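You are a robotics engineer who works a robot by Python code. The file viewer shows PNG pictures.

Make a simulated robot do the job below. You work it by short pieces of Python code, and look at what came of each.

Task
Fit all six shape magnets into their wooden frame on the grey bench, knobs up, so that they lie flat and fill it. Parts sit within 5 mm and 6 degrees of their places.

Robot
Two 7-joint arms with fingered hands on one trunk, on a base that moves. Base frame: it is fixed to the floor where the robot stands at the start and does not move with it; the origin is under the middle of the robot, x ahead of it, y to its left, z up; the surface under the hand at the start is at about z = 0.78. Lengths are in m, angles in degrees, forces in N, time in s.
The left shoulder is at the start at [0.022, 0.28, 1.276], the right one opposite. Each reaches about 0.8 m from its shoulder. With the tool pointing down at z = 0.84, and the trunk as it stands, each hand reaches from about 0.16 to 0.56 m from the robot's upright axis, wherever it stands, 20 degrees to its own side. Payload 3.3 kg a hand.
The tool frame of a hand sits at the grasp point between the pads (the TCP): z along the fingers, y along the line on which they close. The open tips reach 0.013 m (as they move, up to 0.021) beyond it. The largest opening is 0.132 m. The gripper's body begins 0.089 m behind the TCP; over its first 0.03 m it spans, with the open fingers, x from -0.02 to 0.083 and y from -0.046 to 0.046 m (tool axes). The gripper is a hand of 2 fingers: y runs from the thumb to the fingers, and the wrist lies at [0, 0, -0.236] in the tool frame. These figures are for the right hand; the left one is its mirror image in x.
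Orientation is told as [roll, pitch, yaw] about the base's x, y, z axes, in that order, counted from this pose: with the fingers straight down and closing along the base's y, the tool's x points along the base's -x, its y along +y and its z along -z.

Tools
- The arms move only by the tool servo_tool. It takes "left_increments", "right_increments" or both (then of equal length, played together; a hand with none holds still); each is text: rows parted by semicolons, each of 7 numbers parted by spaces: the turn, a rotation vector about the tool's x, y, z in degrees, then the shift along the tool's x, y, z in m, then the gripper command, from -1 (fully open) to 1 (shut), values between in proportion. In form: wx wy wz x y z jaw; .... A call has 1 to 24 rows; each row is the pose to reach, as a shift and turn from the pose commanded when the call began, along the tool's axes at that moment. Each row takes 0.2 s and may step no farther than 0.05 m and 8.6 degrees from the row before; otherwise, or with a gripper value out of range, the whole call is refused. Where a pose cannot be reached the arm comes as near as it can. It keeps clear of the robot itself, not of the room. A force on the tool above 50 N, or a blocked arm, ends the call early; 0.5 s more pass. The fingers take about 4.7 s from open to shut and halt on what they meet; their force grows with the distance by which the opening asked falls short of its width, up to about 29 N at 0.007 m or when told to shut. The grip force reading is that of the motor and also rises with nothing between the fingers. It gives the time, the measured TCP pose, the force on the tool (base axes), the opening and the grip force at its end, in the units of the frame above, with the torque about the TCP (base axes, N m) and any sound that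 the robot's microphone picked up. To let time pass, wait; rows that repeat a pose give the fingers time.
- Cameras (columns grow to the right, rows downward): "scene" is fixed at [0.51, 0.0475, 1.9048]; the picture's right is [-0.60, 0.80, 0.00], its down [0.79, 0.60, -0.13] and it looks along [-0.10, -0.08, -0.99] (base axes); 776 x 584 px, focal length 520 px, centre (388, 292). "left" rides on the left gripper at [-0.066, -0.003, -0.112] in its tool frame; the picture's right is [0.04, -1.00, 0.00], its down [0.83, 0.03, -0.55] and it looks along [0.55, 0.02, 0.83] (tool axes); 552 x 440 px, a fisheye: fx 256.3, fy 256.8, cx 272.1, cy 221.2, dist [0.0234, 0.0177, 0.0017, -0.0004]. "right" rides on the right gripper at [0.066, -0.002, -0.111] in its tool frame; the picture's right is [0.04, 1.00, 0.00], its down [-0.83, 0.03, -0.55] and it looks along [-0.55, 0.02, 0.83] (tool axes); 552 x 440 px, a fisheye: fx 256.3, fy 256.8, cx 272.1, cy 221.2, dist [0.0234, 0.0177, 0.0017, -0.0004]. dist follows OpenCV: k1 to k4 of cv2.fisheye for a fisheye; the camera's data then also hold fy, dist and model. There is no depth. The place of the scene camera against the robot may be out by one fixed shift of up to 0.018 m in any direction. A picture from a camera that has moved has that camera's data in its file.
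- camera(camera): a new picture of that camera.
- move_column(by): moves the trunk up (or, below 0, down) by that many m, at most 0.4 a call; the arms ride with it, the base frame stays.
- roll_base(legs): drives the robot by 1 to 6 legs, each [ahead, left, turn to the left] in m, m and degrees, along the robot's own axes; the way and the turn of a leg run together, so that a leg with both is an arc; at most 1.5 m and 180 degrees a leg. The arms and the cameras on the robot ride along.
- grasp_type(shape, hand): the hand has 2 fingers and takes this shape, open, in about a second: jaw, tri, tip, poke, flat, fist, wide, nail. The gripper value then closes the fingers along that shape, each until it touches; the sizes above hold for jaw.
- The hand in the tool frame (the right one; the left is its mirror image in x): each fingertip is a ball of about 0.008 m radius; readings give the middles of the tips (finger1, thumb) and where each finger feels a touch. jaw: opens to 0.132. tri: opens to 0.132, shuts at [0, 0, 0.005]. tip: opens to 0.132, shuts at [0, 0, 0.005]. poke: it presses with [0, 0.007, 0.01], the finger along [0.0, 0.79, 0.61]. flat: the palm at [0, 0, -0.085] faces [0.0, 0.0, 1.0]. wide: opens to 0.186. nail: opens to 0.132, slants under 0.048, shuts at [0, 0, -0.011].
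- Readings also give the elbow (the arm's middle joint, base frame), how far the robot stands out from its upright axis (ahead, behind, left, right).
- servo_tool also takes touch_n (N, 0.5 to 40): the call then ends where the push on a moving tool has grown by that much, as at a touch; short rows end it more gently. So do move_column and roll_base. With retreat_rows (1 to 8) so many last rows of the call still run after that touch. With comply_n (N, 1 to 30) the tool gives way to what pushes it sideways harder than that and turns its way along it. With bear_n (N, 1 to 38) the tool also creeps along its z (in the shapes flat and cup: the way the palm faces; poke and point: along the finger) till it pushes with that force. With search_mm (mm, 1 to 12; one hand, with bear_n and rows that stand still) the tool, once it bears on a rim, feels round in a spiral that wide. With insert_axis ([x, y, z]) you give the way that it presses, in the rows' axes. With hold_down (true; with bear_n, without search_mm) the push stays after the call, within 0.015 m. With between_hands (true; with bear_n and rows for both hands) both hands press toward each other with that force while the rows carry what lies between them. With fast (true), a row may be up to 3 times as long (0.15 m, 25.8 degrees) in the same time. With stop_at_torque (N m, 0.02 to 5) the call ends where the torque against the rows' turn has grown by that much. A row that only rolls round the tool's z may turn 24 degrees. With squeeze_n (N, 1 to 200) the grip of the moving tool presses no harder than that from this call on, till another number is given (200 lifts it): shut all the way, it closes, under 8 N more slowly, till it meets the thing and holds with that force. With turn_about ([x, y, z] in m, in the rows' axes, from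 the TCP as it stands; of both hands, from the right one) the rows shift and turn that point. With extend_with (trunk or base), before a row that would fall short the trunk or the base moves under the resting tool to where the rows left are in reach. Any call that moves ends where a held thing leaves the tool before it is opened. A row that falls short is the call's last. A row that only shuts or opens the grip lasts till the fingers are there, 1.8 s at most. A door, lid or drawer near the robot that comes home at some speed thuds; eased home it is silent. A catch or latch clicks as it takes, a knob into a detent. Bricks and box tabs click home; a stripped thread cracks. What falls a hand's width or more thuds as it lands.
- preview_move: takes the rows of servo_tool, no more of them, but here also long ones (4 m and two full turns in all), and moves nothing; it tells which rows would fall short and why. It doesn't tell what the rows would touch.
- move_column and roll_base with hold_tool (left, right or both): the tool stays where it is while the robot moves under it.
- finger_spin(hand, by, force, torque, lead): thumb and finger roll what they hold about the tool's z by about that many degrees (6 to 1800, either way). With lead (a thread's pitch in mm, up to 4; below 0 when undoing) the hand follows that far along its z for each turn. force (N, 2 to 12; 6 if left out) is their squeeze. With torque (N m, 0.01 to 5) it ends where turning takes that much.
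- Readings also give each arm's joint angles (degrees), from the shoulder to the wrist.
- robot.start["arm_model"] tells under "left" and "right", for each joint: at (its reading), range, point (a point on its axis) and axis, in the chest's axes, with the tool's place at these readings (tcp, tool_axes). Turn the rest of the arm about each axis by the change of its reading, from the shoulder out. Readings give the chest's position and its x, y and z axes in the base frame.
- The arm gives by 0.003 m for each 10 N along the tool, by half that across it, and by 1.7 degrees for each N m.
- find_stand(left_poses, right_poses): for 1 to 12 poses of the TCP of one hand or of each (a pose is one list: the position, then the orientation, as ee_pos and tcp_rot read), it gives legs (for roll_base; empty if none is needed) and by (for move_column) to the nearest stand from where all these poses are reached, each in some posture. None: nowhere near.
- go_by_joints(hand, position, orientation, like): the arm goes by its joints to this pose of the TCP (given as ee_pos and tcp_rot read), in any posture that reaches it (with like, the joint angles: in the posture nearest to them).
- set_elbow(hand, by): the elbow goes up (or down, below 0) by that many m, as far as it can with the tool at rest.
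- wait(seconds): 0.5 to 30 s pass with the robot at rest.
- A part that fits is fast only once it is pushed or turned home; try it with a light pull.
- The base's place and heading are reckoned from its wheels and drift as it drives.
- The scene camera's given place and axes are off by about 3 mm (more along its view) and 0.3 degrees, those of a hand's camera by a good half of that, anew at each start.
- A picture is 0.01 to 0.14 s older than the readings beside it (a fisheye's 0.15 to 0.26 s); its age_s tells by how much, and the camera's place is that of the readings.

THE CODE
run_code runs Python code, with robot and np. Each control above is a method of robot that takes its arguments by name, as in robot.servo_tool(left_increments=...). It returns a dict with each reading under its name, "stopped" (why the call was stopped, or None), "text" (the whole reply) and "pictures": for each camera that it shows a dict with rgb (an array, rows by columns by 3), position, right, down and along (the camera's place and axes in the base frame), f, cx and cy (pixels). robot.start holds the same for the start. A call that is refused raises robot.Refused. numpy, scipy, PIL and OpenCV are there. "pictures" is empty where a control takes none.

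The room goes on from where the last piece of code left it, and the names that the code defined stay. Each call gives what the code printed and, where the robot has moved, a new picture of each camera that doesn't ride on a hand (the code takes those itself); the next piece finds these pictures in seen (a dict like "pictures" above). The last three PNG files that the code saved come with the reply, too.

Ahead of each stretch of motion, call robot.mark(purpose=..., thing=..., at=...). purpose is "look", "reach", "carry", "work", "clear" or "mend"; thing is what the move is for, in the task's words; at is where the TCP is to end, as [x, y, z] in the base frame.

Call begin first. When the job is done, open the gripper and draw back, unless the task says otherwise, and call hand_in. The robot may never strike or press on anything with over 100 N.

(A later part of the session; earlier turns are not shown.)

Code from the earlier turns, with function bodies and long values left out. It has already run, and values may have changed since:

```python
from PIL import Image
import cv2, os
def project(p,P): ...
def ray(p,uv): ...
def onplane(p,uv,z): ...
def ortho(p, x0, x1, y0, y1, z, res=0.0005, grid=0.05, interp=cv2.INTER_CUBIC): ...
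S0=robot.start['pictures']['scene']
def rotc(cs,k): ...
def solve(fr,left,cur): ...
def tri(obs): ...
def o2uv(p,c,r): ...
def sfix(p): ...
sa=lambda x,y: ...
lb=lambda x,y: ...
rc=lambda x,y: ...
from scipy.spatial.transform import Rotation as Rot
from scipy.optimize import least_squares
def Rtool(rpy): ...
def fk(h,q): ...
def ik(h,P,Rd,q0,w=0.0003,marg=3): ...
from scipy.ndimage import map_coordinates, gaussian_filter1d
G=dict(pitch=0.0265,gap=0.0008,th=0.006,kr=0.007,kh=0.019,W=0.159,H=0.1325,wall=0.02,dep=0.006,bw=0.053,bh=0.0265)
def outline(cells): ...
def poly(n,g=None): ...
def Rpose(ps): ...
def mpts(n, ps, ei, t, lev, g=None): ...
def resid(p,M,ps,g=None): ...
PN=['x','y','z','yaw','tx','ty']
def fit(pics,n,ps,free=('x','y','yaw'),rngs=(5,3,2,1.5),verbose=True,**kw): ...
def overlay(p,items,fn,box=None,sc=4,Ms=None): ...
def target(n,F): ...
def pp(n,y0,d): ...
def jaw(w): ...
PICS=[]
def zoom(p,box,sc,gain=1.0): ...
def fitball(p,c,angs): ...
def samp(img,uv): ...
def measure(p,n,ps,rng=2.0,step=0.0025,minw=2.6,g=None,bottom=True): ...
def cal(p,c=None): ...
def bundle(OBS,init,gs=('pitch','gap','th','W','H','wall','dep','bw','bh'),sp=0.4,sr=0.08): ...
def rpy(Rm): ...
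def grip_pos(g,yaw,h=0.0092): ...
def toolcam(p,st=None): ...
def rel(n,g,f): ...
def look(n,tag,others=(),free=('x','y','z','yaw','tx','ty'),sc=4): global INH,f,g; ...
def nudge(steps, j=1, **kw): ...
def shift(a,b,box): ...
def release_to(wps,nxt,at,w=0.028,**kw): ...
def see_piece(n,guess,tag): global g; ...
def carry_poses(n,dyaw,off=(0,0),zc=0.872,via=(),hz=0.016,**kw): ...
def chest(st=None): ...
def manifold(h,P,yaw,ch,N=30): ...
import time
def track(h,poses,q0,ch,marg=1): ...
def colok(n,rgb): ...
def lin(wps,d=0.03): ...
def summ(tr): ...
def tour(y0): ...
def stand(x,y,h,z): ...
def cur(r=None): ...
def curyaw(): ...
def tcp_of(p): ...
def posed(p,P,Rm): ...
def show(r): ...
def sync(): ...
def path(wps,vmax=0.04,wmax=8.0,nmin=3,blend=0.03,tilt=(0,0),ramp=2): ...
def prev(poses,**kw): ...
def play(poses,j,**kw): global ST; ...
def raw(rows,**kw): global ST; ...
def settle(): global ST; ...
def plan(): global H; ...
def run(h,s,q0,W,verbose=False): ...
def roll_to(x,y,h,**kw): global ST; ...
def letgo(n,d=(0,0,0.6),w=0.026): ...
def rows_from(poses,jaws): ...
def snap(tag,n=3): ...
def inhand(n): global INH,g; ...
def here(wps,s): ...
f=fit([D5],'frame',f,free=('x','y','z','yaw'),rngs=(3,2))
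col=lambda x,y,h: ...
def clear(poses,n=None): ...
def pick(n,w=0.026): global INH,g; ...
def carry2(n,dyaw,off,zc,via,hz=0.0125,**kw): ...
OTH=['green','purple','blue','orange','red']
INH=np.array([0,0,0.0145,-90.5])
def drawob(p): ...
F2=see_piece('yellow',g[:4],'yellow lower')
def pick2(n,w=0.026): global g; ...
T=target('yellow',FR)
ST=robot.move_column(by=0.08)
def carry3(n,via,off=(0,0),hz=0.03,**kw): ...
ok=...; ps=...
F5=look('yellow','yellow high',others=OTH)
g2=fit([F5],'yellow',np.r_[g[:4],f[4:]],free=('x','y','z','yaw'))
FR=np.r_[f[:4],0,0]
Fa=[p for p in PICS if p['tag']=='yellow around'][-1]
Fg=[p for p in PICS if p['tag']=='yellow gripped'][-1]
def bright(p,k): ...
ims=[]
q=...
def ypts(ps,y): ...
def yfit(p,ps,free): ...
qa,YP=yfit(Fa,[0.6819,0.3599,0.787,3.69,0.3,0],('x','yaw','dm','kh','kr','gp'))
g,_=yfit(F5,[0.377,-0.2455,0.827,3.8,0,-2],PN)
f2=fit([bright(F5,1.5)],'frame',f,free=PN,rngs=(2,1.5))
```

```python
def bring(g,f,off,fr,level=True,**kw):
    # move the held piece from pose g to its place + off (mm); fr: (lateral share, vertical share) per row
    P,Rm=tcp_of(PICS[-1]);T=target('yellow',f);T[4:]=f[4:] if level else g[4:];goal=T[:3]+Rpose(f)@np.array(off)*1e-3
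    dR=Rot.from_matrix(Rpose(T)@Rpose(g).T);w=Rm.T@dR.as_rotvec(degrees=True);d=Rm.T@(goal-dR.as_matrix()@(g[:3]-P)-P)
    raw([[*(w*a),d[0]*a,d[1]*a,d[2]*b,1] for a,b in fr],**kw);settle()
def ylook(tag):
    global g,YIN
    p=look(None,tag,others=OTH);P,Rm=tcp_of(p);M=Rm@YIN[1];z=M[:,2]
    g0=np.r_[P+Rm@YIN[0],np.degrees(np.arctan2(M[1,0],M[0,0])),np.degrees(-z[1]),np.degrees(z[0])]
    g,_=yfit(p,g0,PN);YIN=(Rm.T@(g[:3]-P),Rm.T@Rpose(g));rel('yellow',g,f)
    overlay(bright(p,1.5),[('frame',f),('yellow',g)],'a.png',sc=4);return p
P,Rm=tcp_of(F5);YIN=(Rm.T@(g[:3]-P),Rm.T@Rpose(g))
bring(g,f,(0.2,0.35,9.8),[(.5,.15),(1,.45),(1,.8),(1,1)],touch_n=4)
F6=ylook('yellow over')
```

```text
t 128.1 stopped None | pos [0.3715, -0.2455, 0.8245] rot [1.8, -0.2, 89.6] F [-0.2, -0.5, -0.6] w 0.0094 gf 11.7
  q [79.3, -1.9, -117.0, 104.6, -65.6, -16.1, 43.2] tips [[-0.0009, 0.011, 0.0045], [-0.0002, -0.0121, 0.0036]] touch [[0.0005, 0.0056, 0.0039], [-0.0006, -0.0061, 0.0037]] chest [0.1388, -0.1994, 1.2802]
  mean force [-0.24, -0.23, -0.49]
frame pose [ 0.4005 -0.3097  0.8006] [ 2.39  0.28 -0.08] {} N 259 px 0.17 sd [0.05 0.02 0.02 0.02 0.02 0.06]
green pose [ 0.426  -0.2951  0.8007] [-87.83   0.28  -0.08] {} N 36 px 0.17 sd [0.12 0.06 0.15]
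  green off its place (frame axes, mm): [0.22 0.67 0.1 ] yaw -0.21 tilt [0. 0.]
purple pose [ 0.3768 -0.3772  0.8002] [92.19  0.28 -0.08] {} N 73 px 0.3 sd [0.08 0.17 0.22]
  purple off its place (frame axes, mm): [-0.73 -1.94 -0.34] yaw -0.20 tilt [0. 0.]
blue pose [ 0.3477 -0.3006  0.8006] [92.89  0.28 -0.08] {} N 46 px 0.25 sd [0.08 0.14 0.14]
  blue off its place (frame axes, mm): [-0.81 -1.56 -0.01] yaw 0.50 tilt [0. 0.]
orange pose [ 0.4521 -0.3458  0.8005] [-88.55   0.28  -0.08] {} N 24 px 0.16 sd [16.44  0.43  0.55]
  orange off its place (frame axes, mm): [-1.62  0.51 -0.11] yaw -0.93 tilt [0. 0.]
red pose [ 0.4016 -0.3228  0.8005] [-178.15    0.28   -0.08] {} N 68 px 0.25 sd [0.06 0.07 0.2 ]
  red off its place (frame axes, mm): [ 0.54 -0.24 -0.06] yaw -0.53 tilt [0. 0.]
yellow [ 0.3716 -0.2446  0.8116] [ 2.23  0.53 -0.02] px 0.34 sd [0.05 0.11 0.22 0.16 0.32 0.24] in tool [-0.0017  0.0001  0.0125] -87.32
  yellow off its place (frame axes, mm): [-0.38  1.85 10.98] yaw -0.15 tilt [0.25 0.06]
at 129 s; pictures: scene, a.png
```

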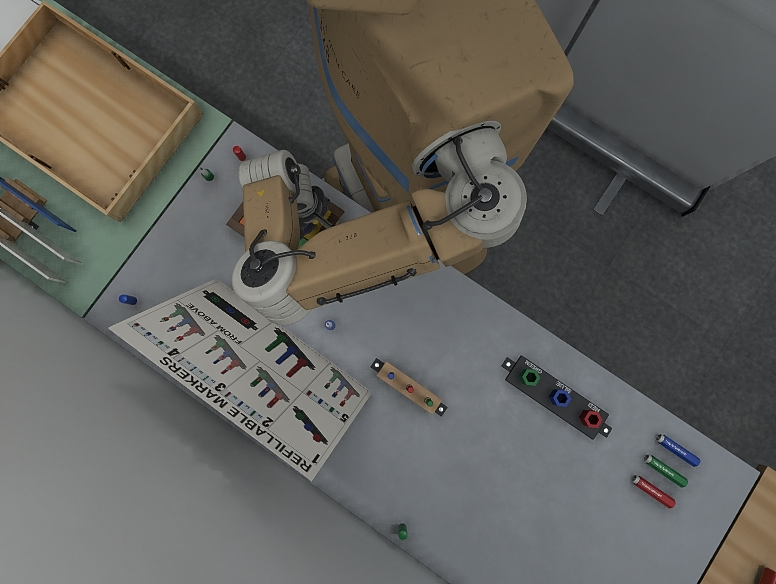

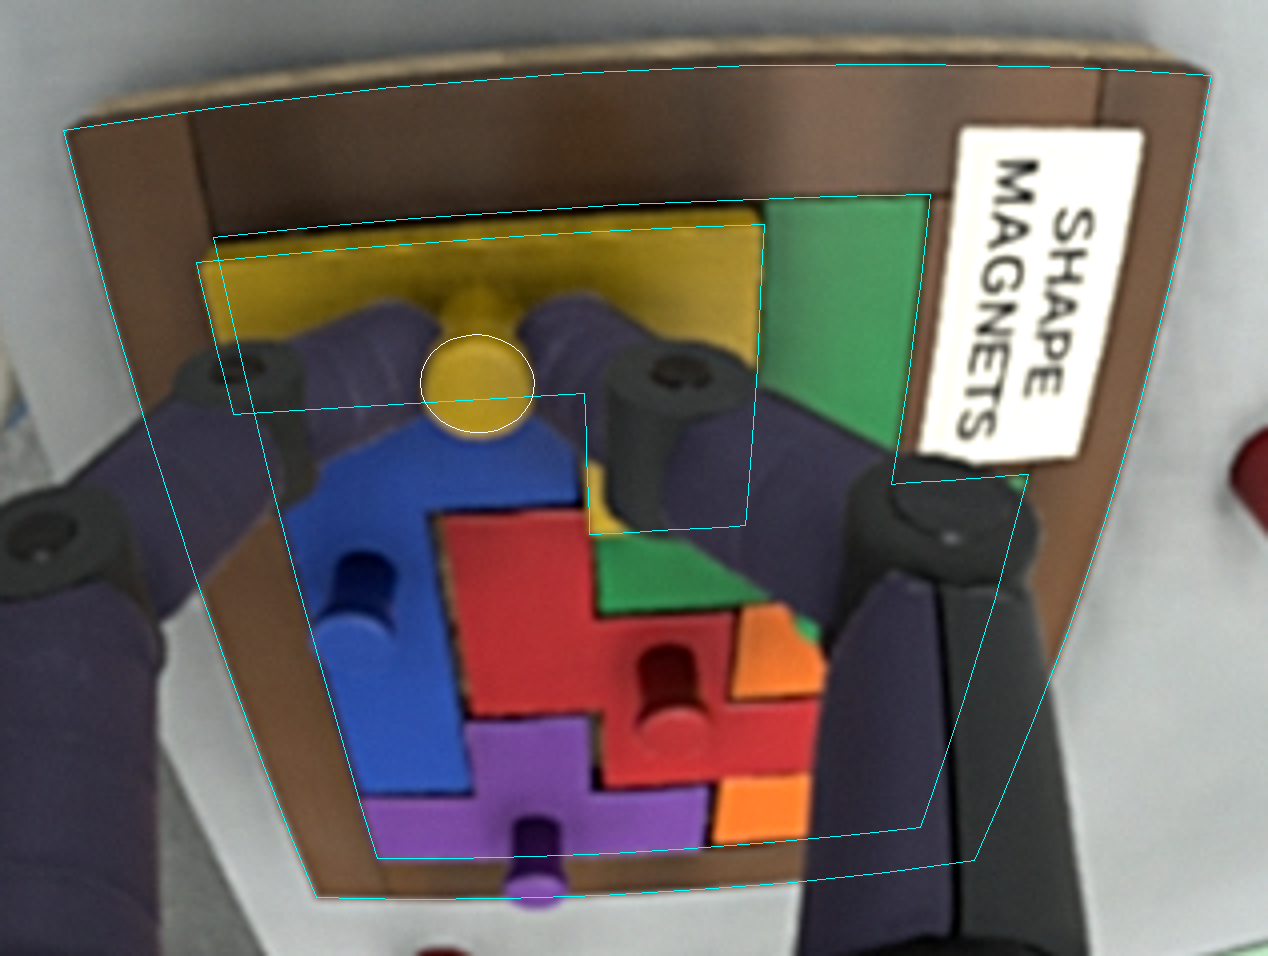

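```python
nudge([(0.5,-1.0,-1,0.1),(0.5,-1.0,-4,0.1),(0.5,-1.0,-7,0.1),(0.5,-1.0,-10,0.1)],touch_n=4)
settle()
F7=ylook('yellow in')
```

```text
t 130.3 stopped stopped in row 4 (left hand): the force on the tool changed by as much as was asked; the commanded pose now lies on the row's line, as far along as the tool got | pos [0.375, -0.2452, 0.8144] rot [1.7, -0.2, 89.6] F [-0.7, 0.7, 2.0] w 0.0083 gf 12.4
  q [78.7, -2.4, -118.8, 102.4, -63.4, -16.1, 41.4] tips [[-0.0009, 0.011, 0.0045], [0.0004, -0.0114, 0.0042]] touch [[0.0, 0.0054, 0.0044], [-0.0001, -0.0081, 0.0052]] chest [0.1376, -0.1996, 1.2801]
   ["stopped in row 4 (left hand): the force on the tool changed by as much as was asked; the commanded pose now lies on the row's line, as far along as the tool got"]
  mean force [-0.66, 0.22, 1.9]
frame pose [ 0.3996 -0.3093  0.8006] [ 2.35  0.35 -0.05] {} N 265 px 0.15 sd [0.04 0.02 0.02 0.01 0.01 0.04]
green pose [ 0.4254 -0.295   0.8007] [-87.31   0.35  -0.05] {} N 45 px 0.21 sd [0.08 0.05 0.11]
  green off its place (frame axes, mm): [0.59 0.32 0.11] yaw 0.34 tilt [0. 0.]
purple pose [ 0.3757 -0.3766  0.8001] [92.45  0.35 -0.05] {} N 72 px 0.25 sd [0.06 0.1  0.17]
  purple off its place (frame axes, mm): [-0.78 -1.71 -0.41] yaw 0.09 tilt [0. 0.]
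blue pose [ 0.3467 -0.2983  0.8006] [92.61  0.35 -0.05] {} N 45 px 0.18 sd [0.04 0.09 0.06]
  blue off its place (frame axes, mm): [-0.74  0.27  0.02] yaw 0.26 tilt [0. 0.]
orange pose [ 0.4497 -0.345   0.8004] [-87.17   0.35  -0.05] {} N 24 px 0.23 sd [23.15  1.25  1.06]
  orange off its place (frame axes, mm): [-2.97  1.02 -0.18] yaw 0.47 tilt [0. 0.]
red pose [ 0.4007 -0.3224  0.8005] [-177.5     0.35   -0.05] {} N 78 px 0.35 sd [0.08 0.13 0.21]
  red off its place (frame axes, mm): [ 0.59 -0.22 -0.08] yaw 0.15 tilt [0. 0.]
yellow [ 0.3728 -0.2476  0.8021] [ 2.3  -8.07  0.28] px 0.27 sd [0.05 0.1  0.19 0.13 0.21 0.2 ] in tool [0.0003 0.0003 0.0121] -87.21
  yellow off its place (frame axes, mm): [ 1.56 -1.78  1.5 ] yaw -0.05 tilt [-8.43  0.33]
at 131 s; pictures: scene, a.png
```

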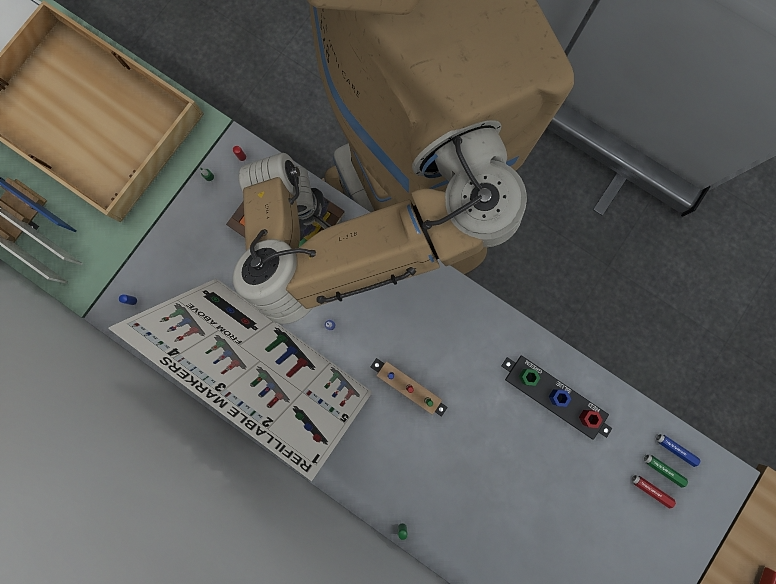

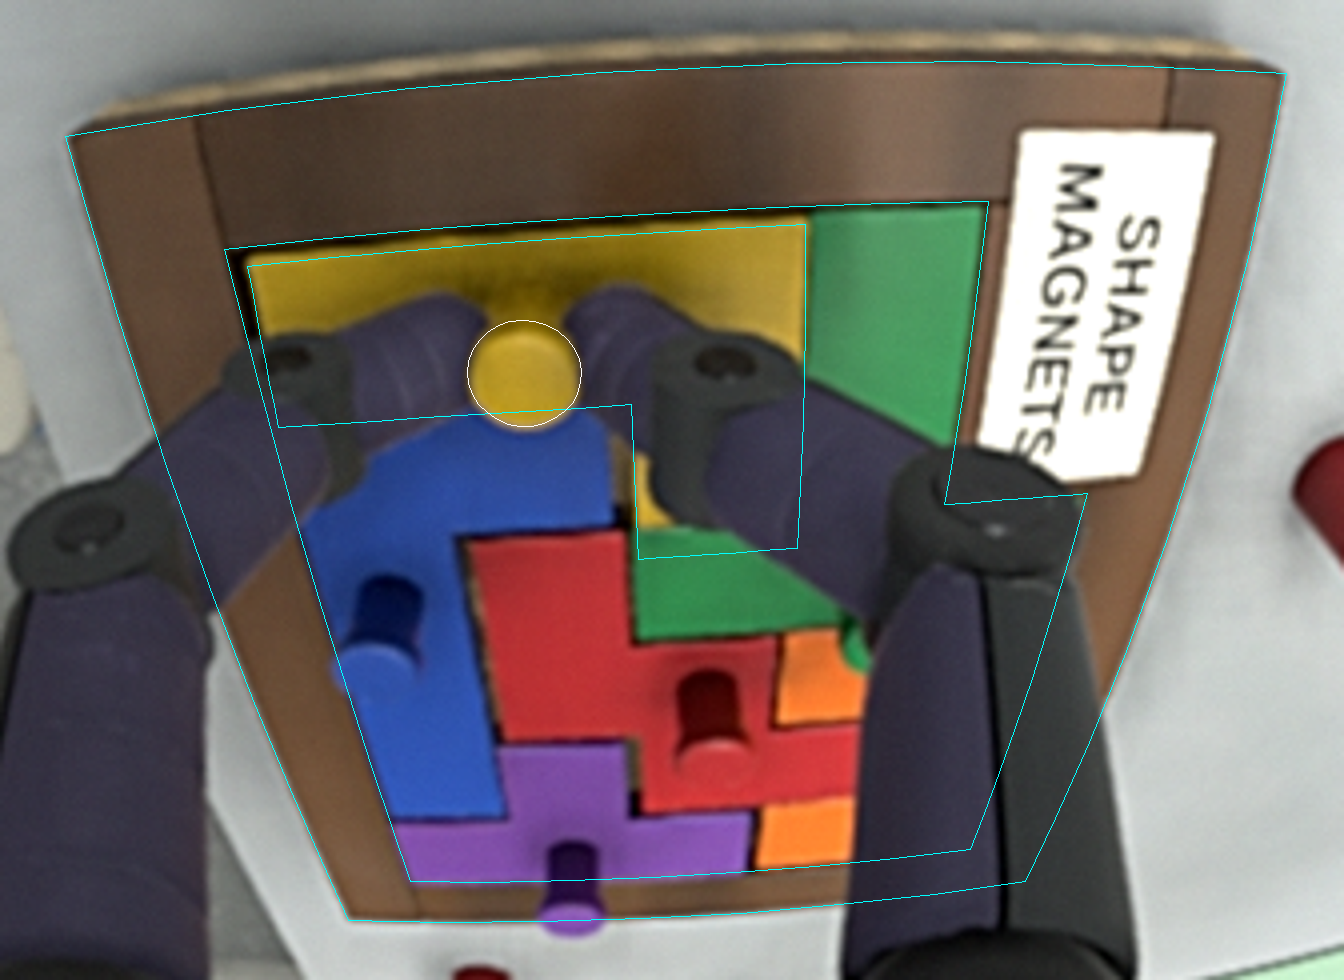

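```python
YP['dm']=0.0
t=target('yellow',f);t[4:]=f[4:];t[0]+=0.001
g,_=yfit(F7,t,PN);d,a=rel('yellow',g,f)
if abs(d[2])<0.0015 and abs(g[4:]-f[4:]).max()<2.5:
    letgo('yellow',(-0.6,0,0.7),w=0.026)
    F8=look(None,'yellow released',others=OTH+['yellow'])
    zoom(F8,(150,110,450,330),5,1.5).save('b.png')
```

```text
yellow [ 0.3727 -0.2457  0.8017] [2.2  0.22 0.31] px 0.17 sd [0.02 0.05 0.09 0.07 0.11 0.1 ] in tool [-0.0016  0.0003  0.0126] -87.31
  yellow off its place (frame axes, mm): [1.57 0.15 1.1 ] yaw -0.15 tilt [-0.13  0.37]
t 132.3 stopped None | pos [0.3723, -0.2463, 0.8145] rot [1.7, -0.2, 89.6] F [0.1, 0.4, 2.6] w 0.0296 gf 0.1
  q [78.6, -2.6, -118.7, 102.6, -63.6, -16.2, 41.9] tips [[0.0001, 0.0211, 0.0052], [0.0009, -0.0244, 0.0044]] touch [None, [0.0019, -0.0269, 0.0141]] chest [0.1376, -0.1996, 1.2802]
frame pose [ 0.4002 -0.3083  0.8007] [ 2.49  0.26 -0.27] {} N 257 px 0.15 sd [0.04 0.02 0.02 0.02 0.01 0.05]
green pose [ 0.4257 -0.2939  0.8009] [-87.65   0.26  -0.27] {} N 41 px 0.26 sd [0.2  0.07 0.24]
  green off its place (frame axes, mm): [0.33 0.36 0.18] yaw -0.14 tilt [0. 0.]
purple pose [ 0.3764 -0.3756  0.8003] [92.26  0.26 -0.27] {} N 72 px 0.2 sd [0.05 0.08 0.13]
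  purple off its place (frame axes, mm): [-0.81 -1.66 -0.39] yaw -0.22 tilt [0. 0.]
blue pose [ 0.3475 -0.2993  0.8005] [92.71  0.26 -0.27] {} N 51 px 0.18 sd [0.03 0.15 0.06]
  blue off its place (frame axes, mm): [-0.65 -1.56 -0.18] yaw 0.22 tilt [0. 0.]
orange pose [ 0.4542 -0.3444  0.8008] [-88.32   0.26  -0.27] {} N 40 px 0.2 sd [0.07 0.13 0.22]
  orange off its place (frame axes, mm): [0.79 0.27 0.08] yaw -0.81 tilt [0. 0.]
red pose [ 0.4013 -0.3214  0.8006] [-177.81    0.26   -0.27] {} N 78 px 0.34 sd [0.09 0.12 0.24]
  red off its place (frame axes, mm): [ 0.58 -0.26 -0.06] yaw -0.30 tilt [0. 0.]
yellow pose [ 0.3718 -0.2454  0.8008] [ 2.92  0.26 -0.27] {} N 46 px 0.25 sd [0.09 0.04 0.12]
  yellow off its place (frame axes, mm): [ 0.17 -0.39  0.16] yaw 0.43 tilt [0. 0.]
at 132 s; pictures: scene, a.png, b.png
```

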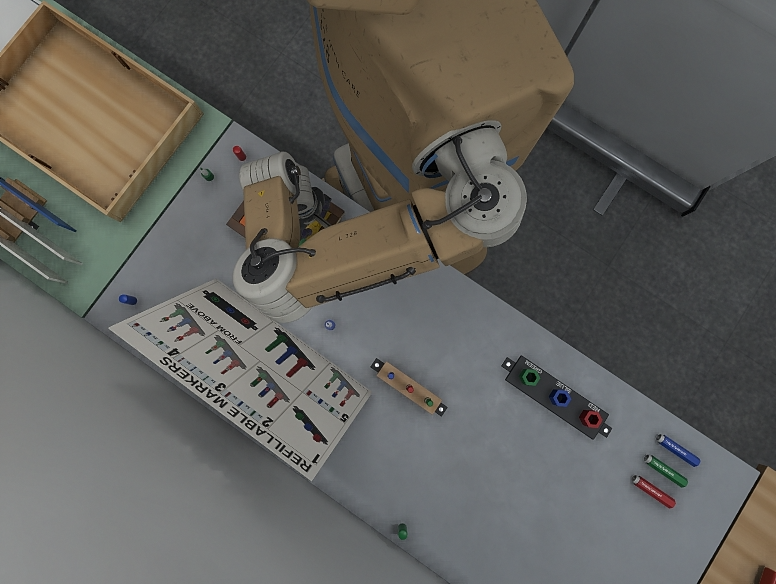

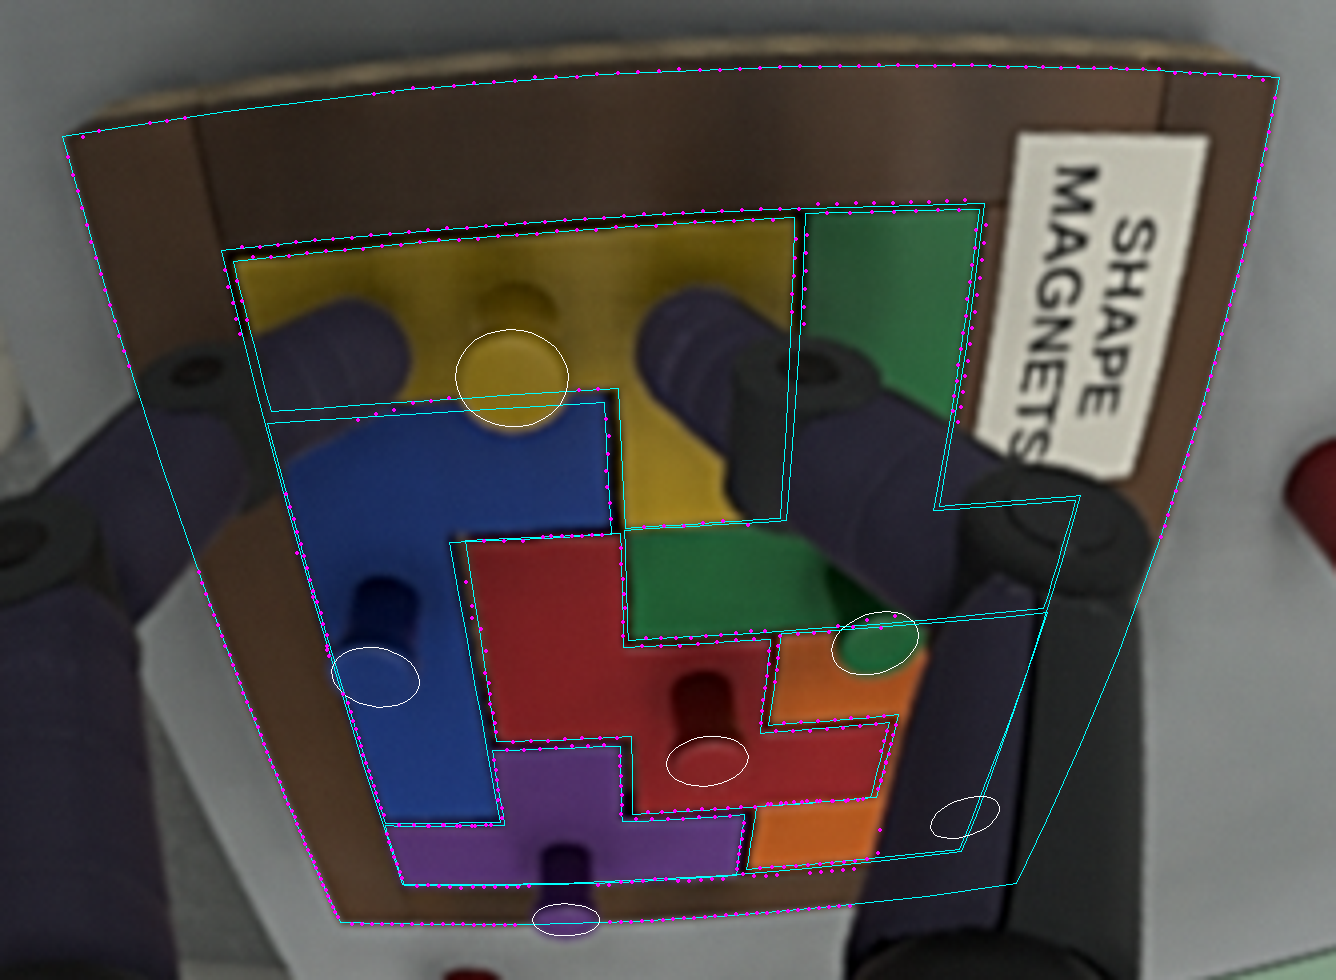

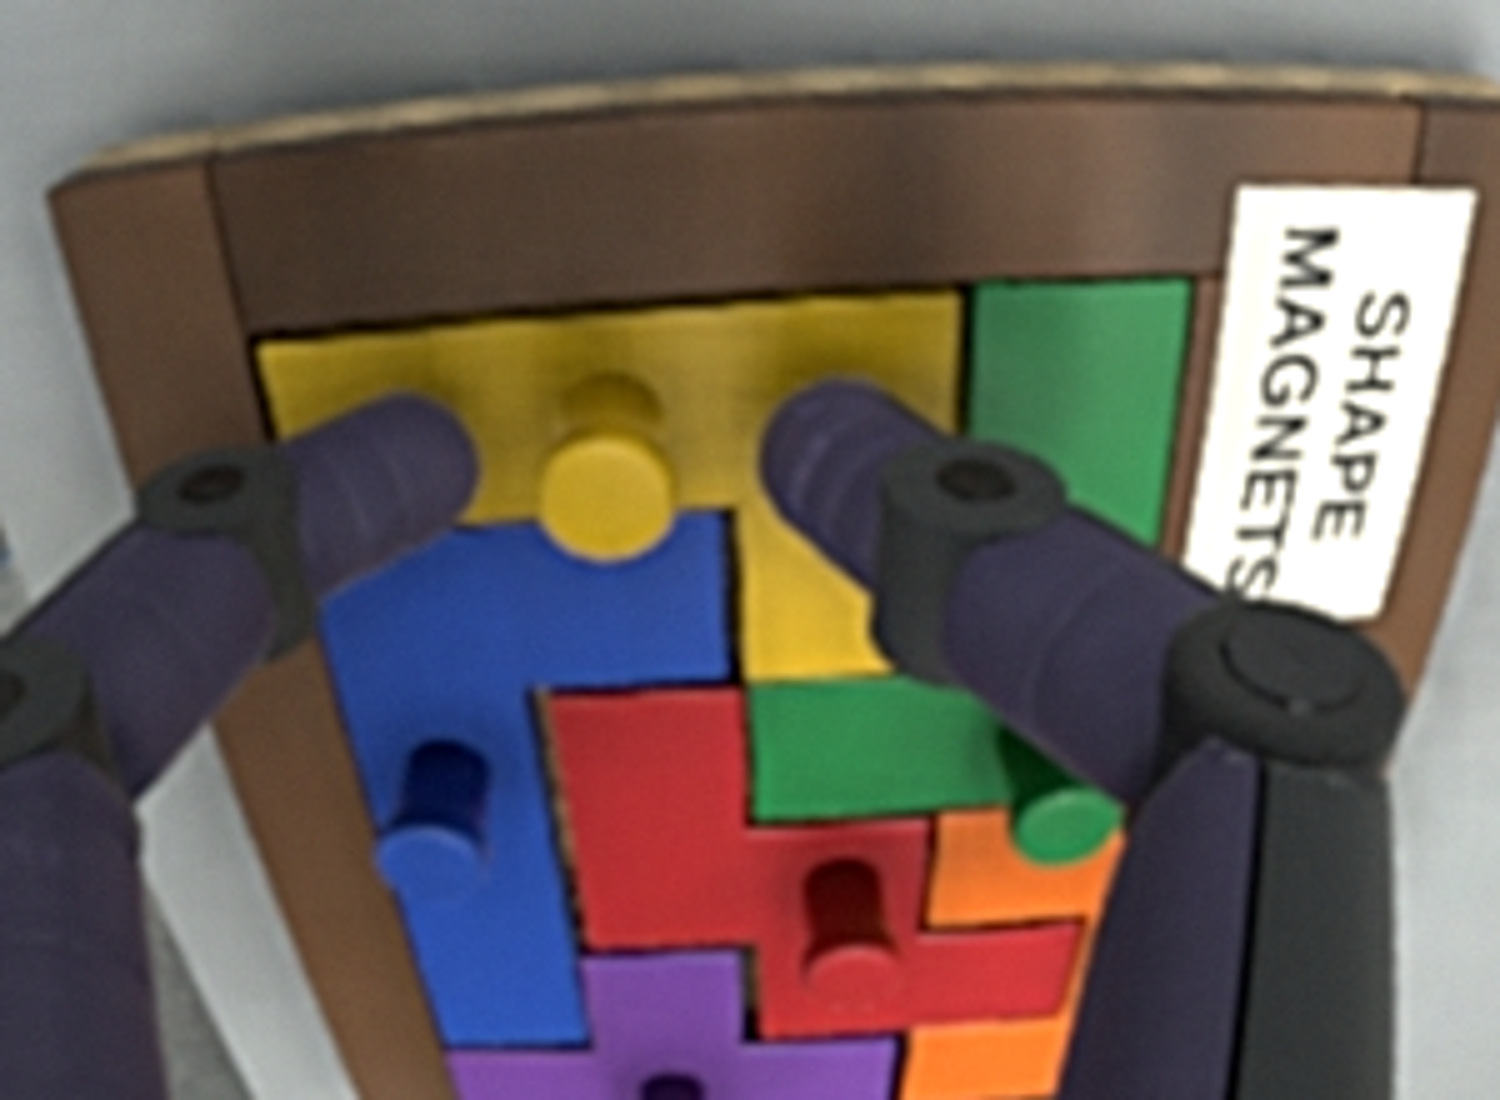

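```python
FR=np.r_[f[:4],0,0];p0=cur()[0];y0=curyaw()
ps=path([(p0[0],p0[1],0.89,y0),(0.49,-0.10,0.98,y0)],vmax=0.028,blend=0.035);clear(ps);assert prev(ps)
js=[jaw(0.029) if P[2]<0.85 else -1 for P,_ in ps]
robot.mark(purpose='clear',thing='yellow shape magnet',at=[0.49,-0.10,0.98])
ST=robot.servo_tool(left_increments=rows_from(ps,js));show(ST);sync();time.sleep(2)
F9=look(None,'final',others=OTH+['yellow'],sc=6)
S2=robot.camera(camera='scene')['pictures']['scene']
Image.fromarray(np.concatenate([S0['rgb'],S2['rgb']],1)).save('b.png')
u=project(F9,f[:3]).astype(int);zoom(F9,(u[0]-100,u[1]-90,u[0]+100,u[1]+70),6,1.3).save('c.png')
```

```text
clearance mm {'board': 148, 'sticks': 186, 'tips': 102}
12 rows: ['every row is in reach']
t 135.2 stopped None | pos [0.4917, -0.0987, 0.9807] rot [0.3, 0.2, 89.6] F [-0.5, -0.2, -0.5] w 0.1313 gf 0.0
  q [110.0, 39.7, -114.2, 138.0, -71.0, 1.6, 33.4] tips [[-0.0001, 0.0735, 0.0065], [0.0005, -0.0747, 0.0043]] touch None chest [0.1384, -0.1975, 1.2808]
frame pose [ 0.4012 -0.3072  0.7999] [ 2.62 -0.22 -0.32] {} N 288 px 0.15 sd [0.06 0.13 0.14 0.03 0.04 0.05]
green pose [ 0.4267 -0.2933  0.7999] [-86.98  -0.22  -0.32] {} N 66 px 0.25 sd [0.18 0.17 0.25]
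  green off its place (frame axes, mm): [ 0.27 -0.2   0.08] yaw 0.40 tilt [0. 0.]
purple pose [ 0.3773 -0.3751  0.8   ] [92.59 -0.22 -0.32] {} N 61 px 0.21 sd [0.19 0.14 0.32]
  purple off its place (frame axes, mm): [-1.18 -2.29  0.13] yaw -0.04 tilt [0. 0.]
blue pose [ 0.3477 -0.2973  0.7995] [92.63 -0.22 -0.32] {} N 47 px 0.16 sd [0.07 0.17 0.12]
  blue off its place (frame axes, mm): [-1.4  -0.59 -0.32] yaw 0.01 tilt [0. 0.]
orange pose [ 0.4554 -0.3432  0.8003] [-88.31  -0.22  -0.32] {} N 61 px 0.28 sd [0.16 0.27 0.45]
  orange off its place (frame axes, mm): [0.86 0.25 0.43] yaw -0.94 tilt [0. 0.]
red pose [ 0.4023 -0.3207  0.7999] [-176.93   -0.22   -0.32] {} N 62 px 0.46 sd [0.29 0.47 0.69]
  red off its place (frame axes, mm): [ 0.5  -0.67  0.05] yaw 0.45 tilt [0. 0.]
yellow pose [ 0.3728 -0.2442  0.7995] [ 2.63 -0.22 -0.32] {} N 63 px 0.25 sd [0.14 0.13 0.35]
  yellow off its place (frame axes, mm): [ 0.34 -0.27 -0.41] yaw 0.00 tilt [0. 0.]
at 135 s; pictures: scene, a.png, b.png, c.png
```

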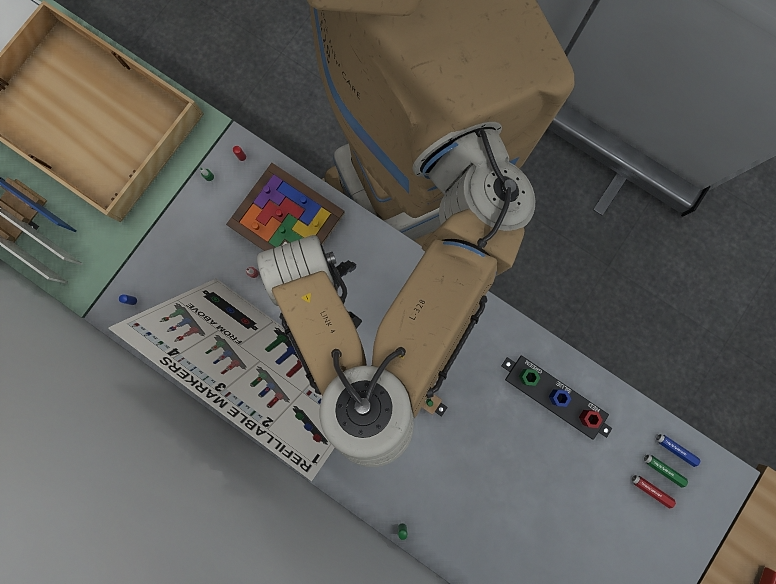

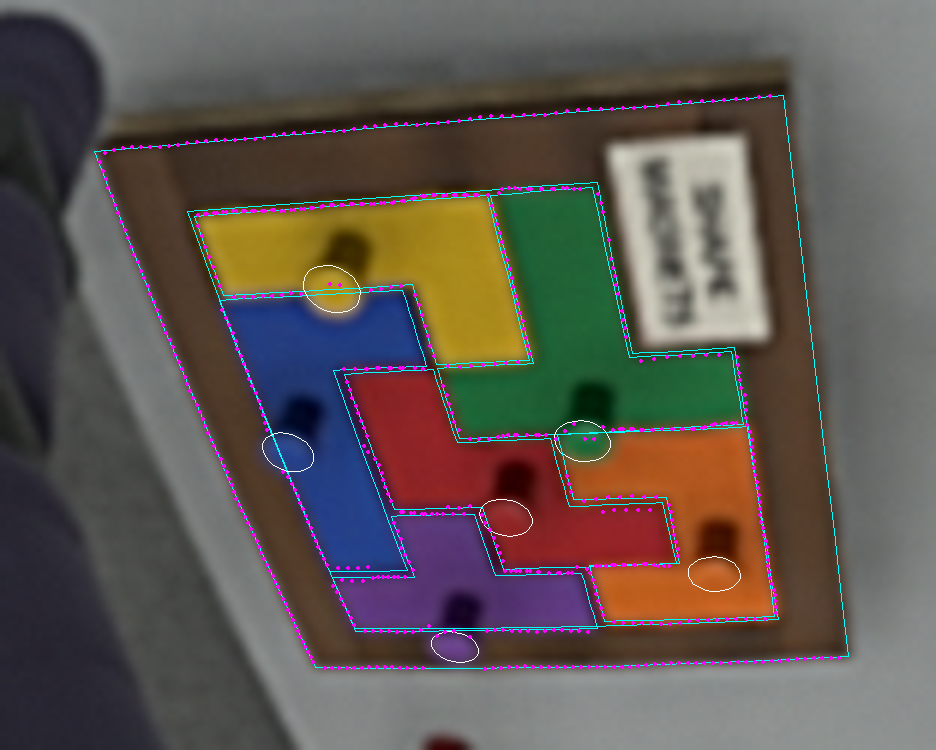

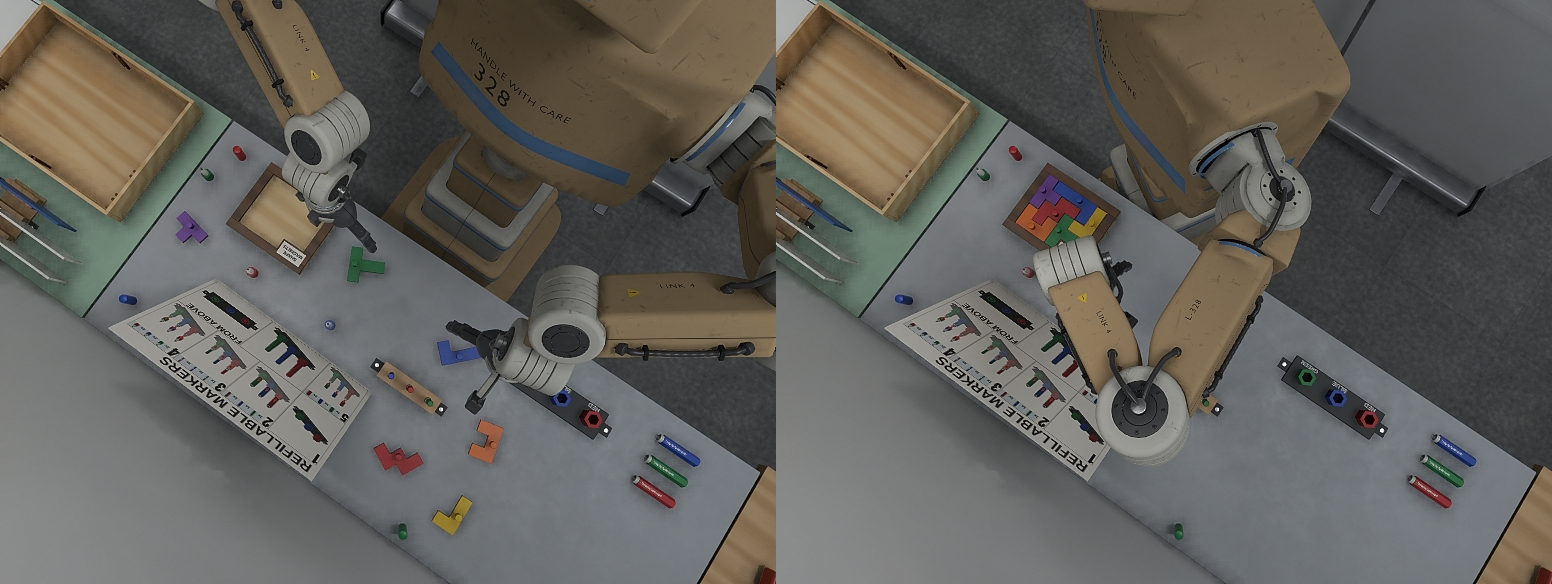

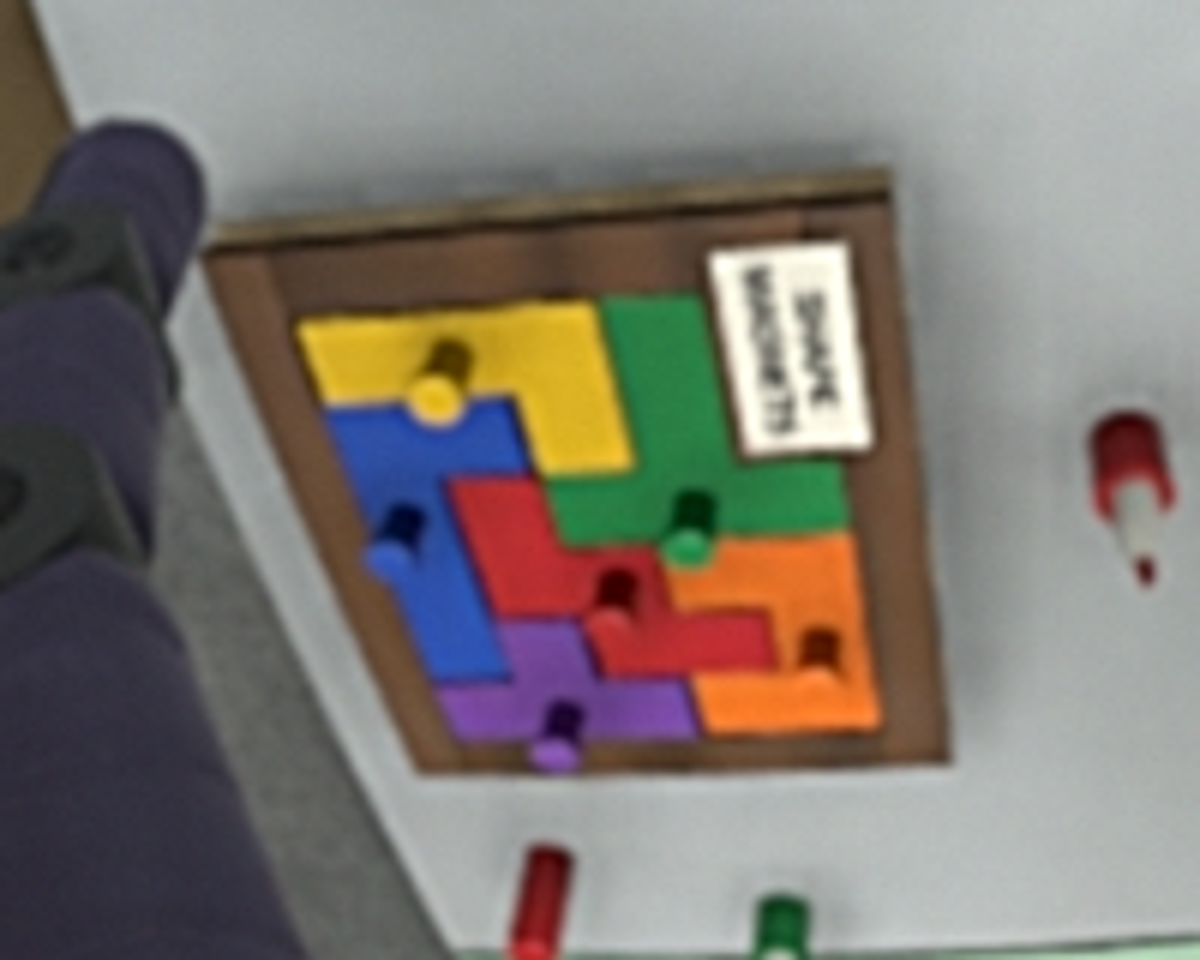

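Request:
hand_in()

```text
Handed in.
```

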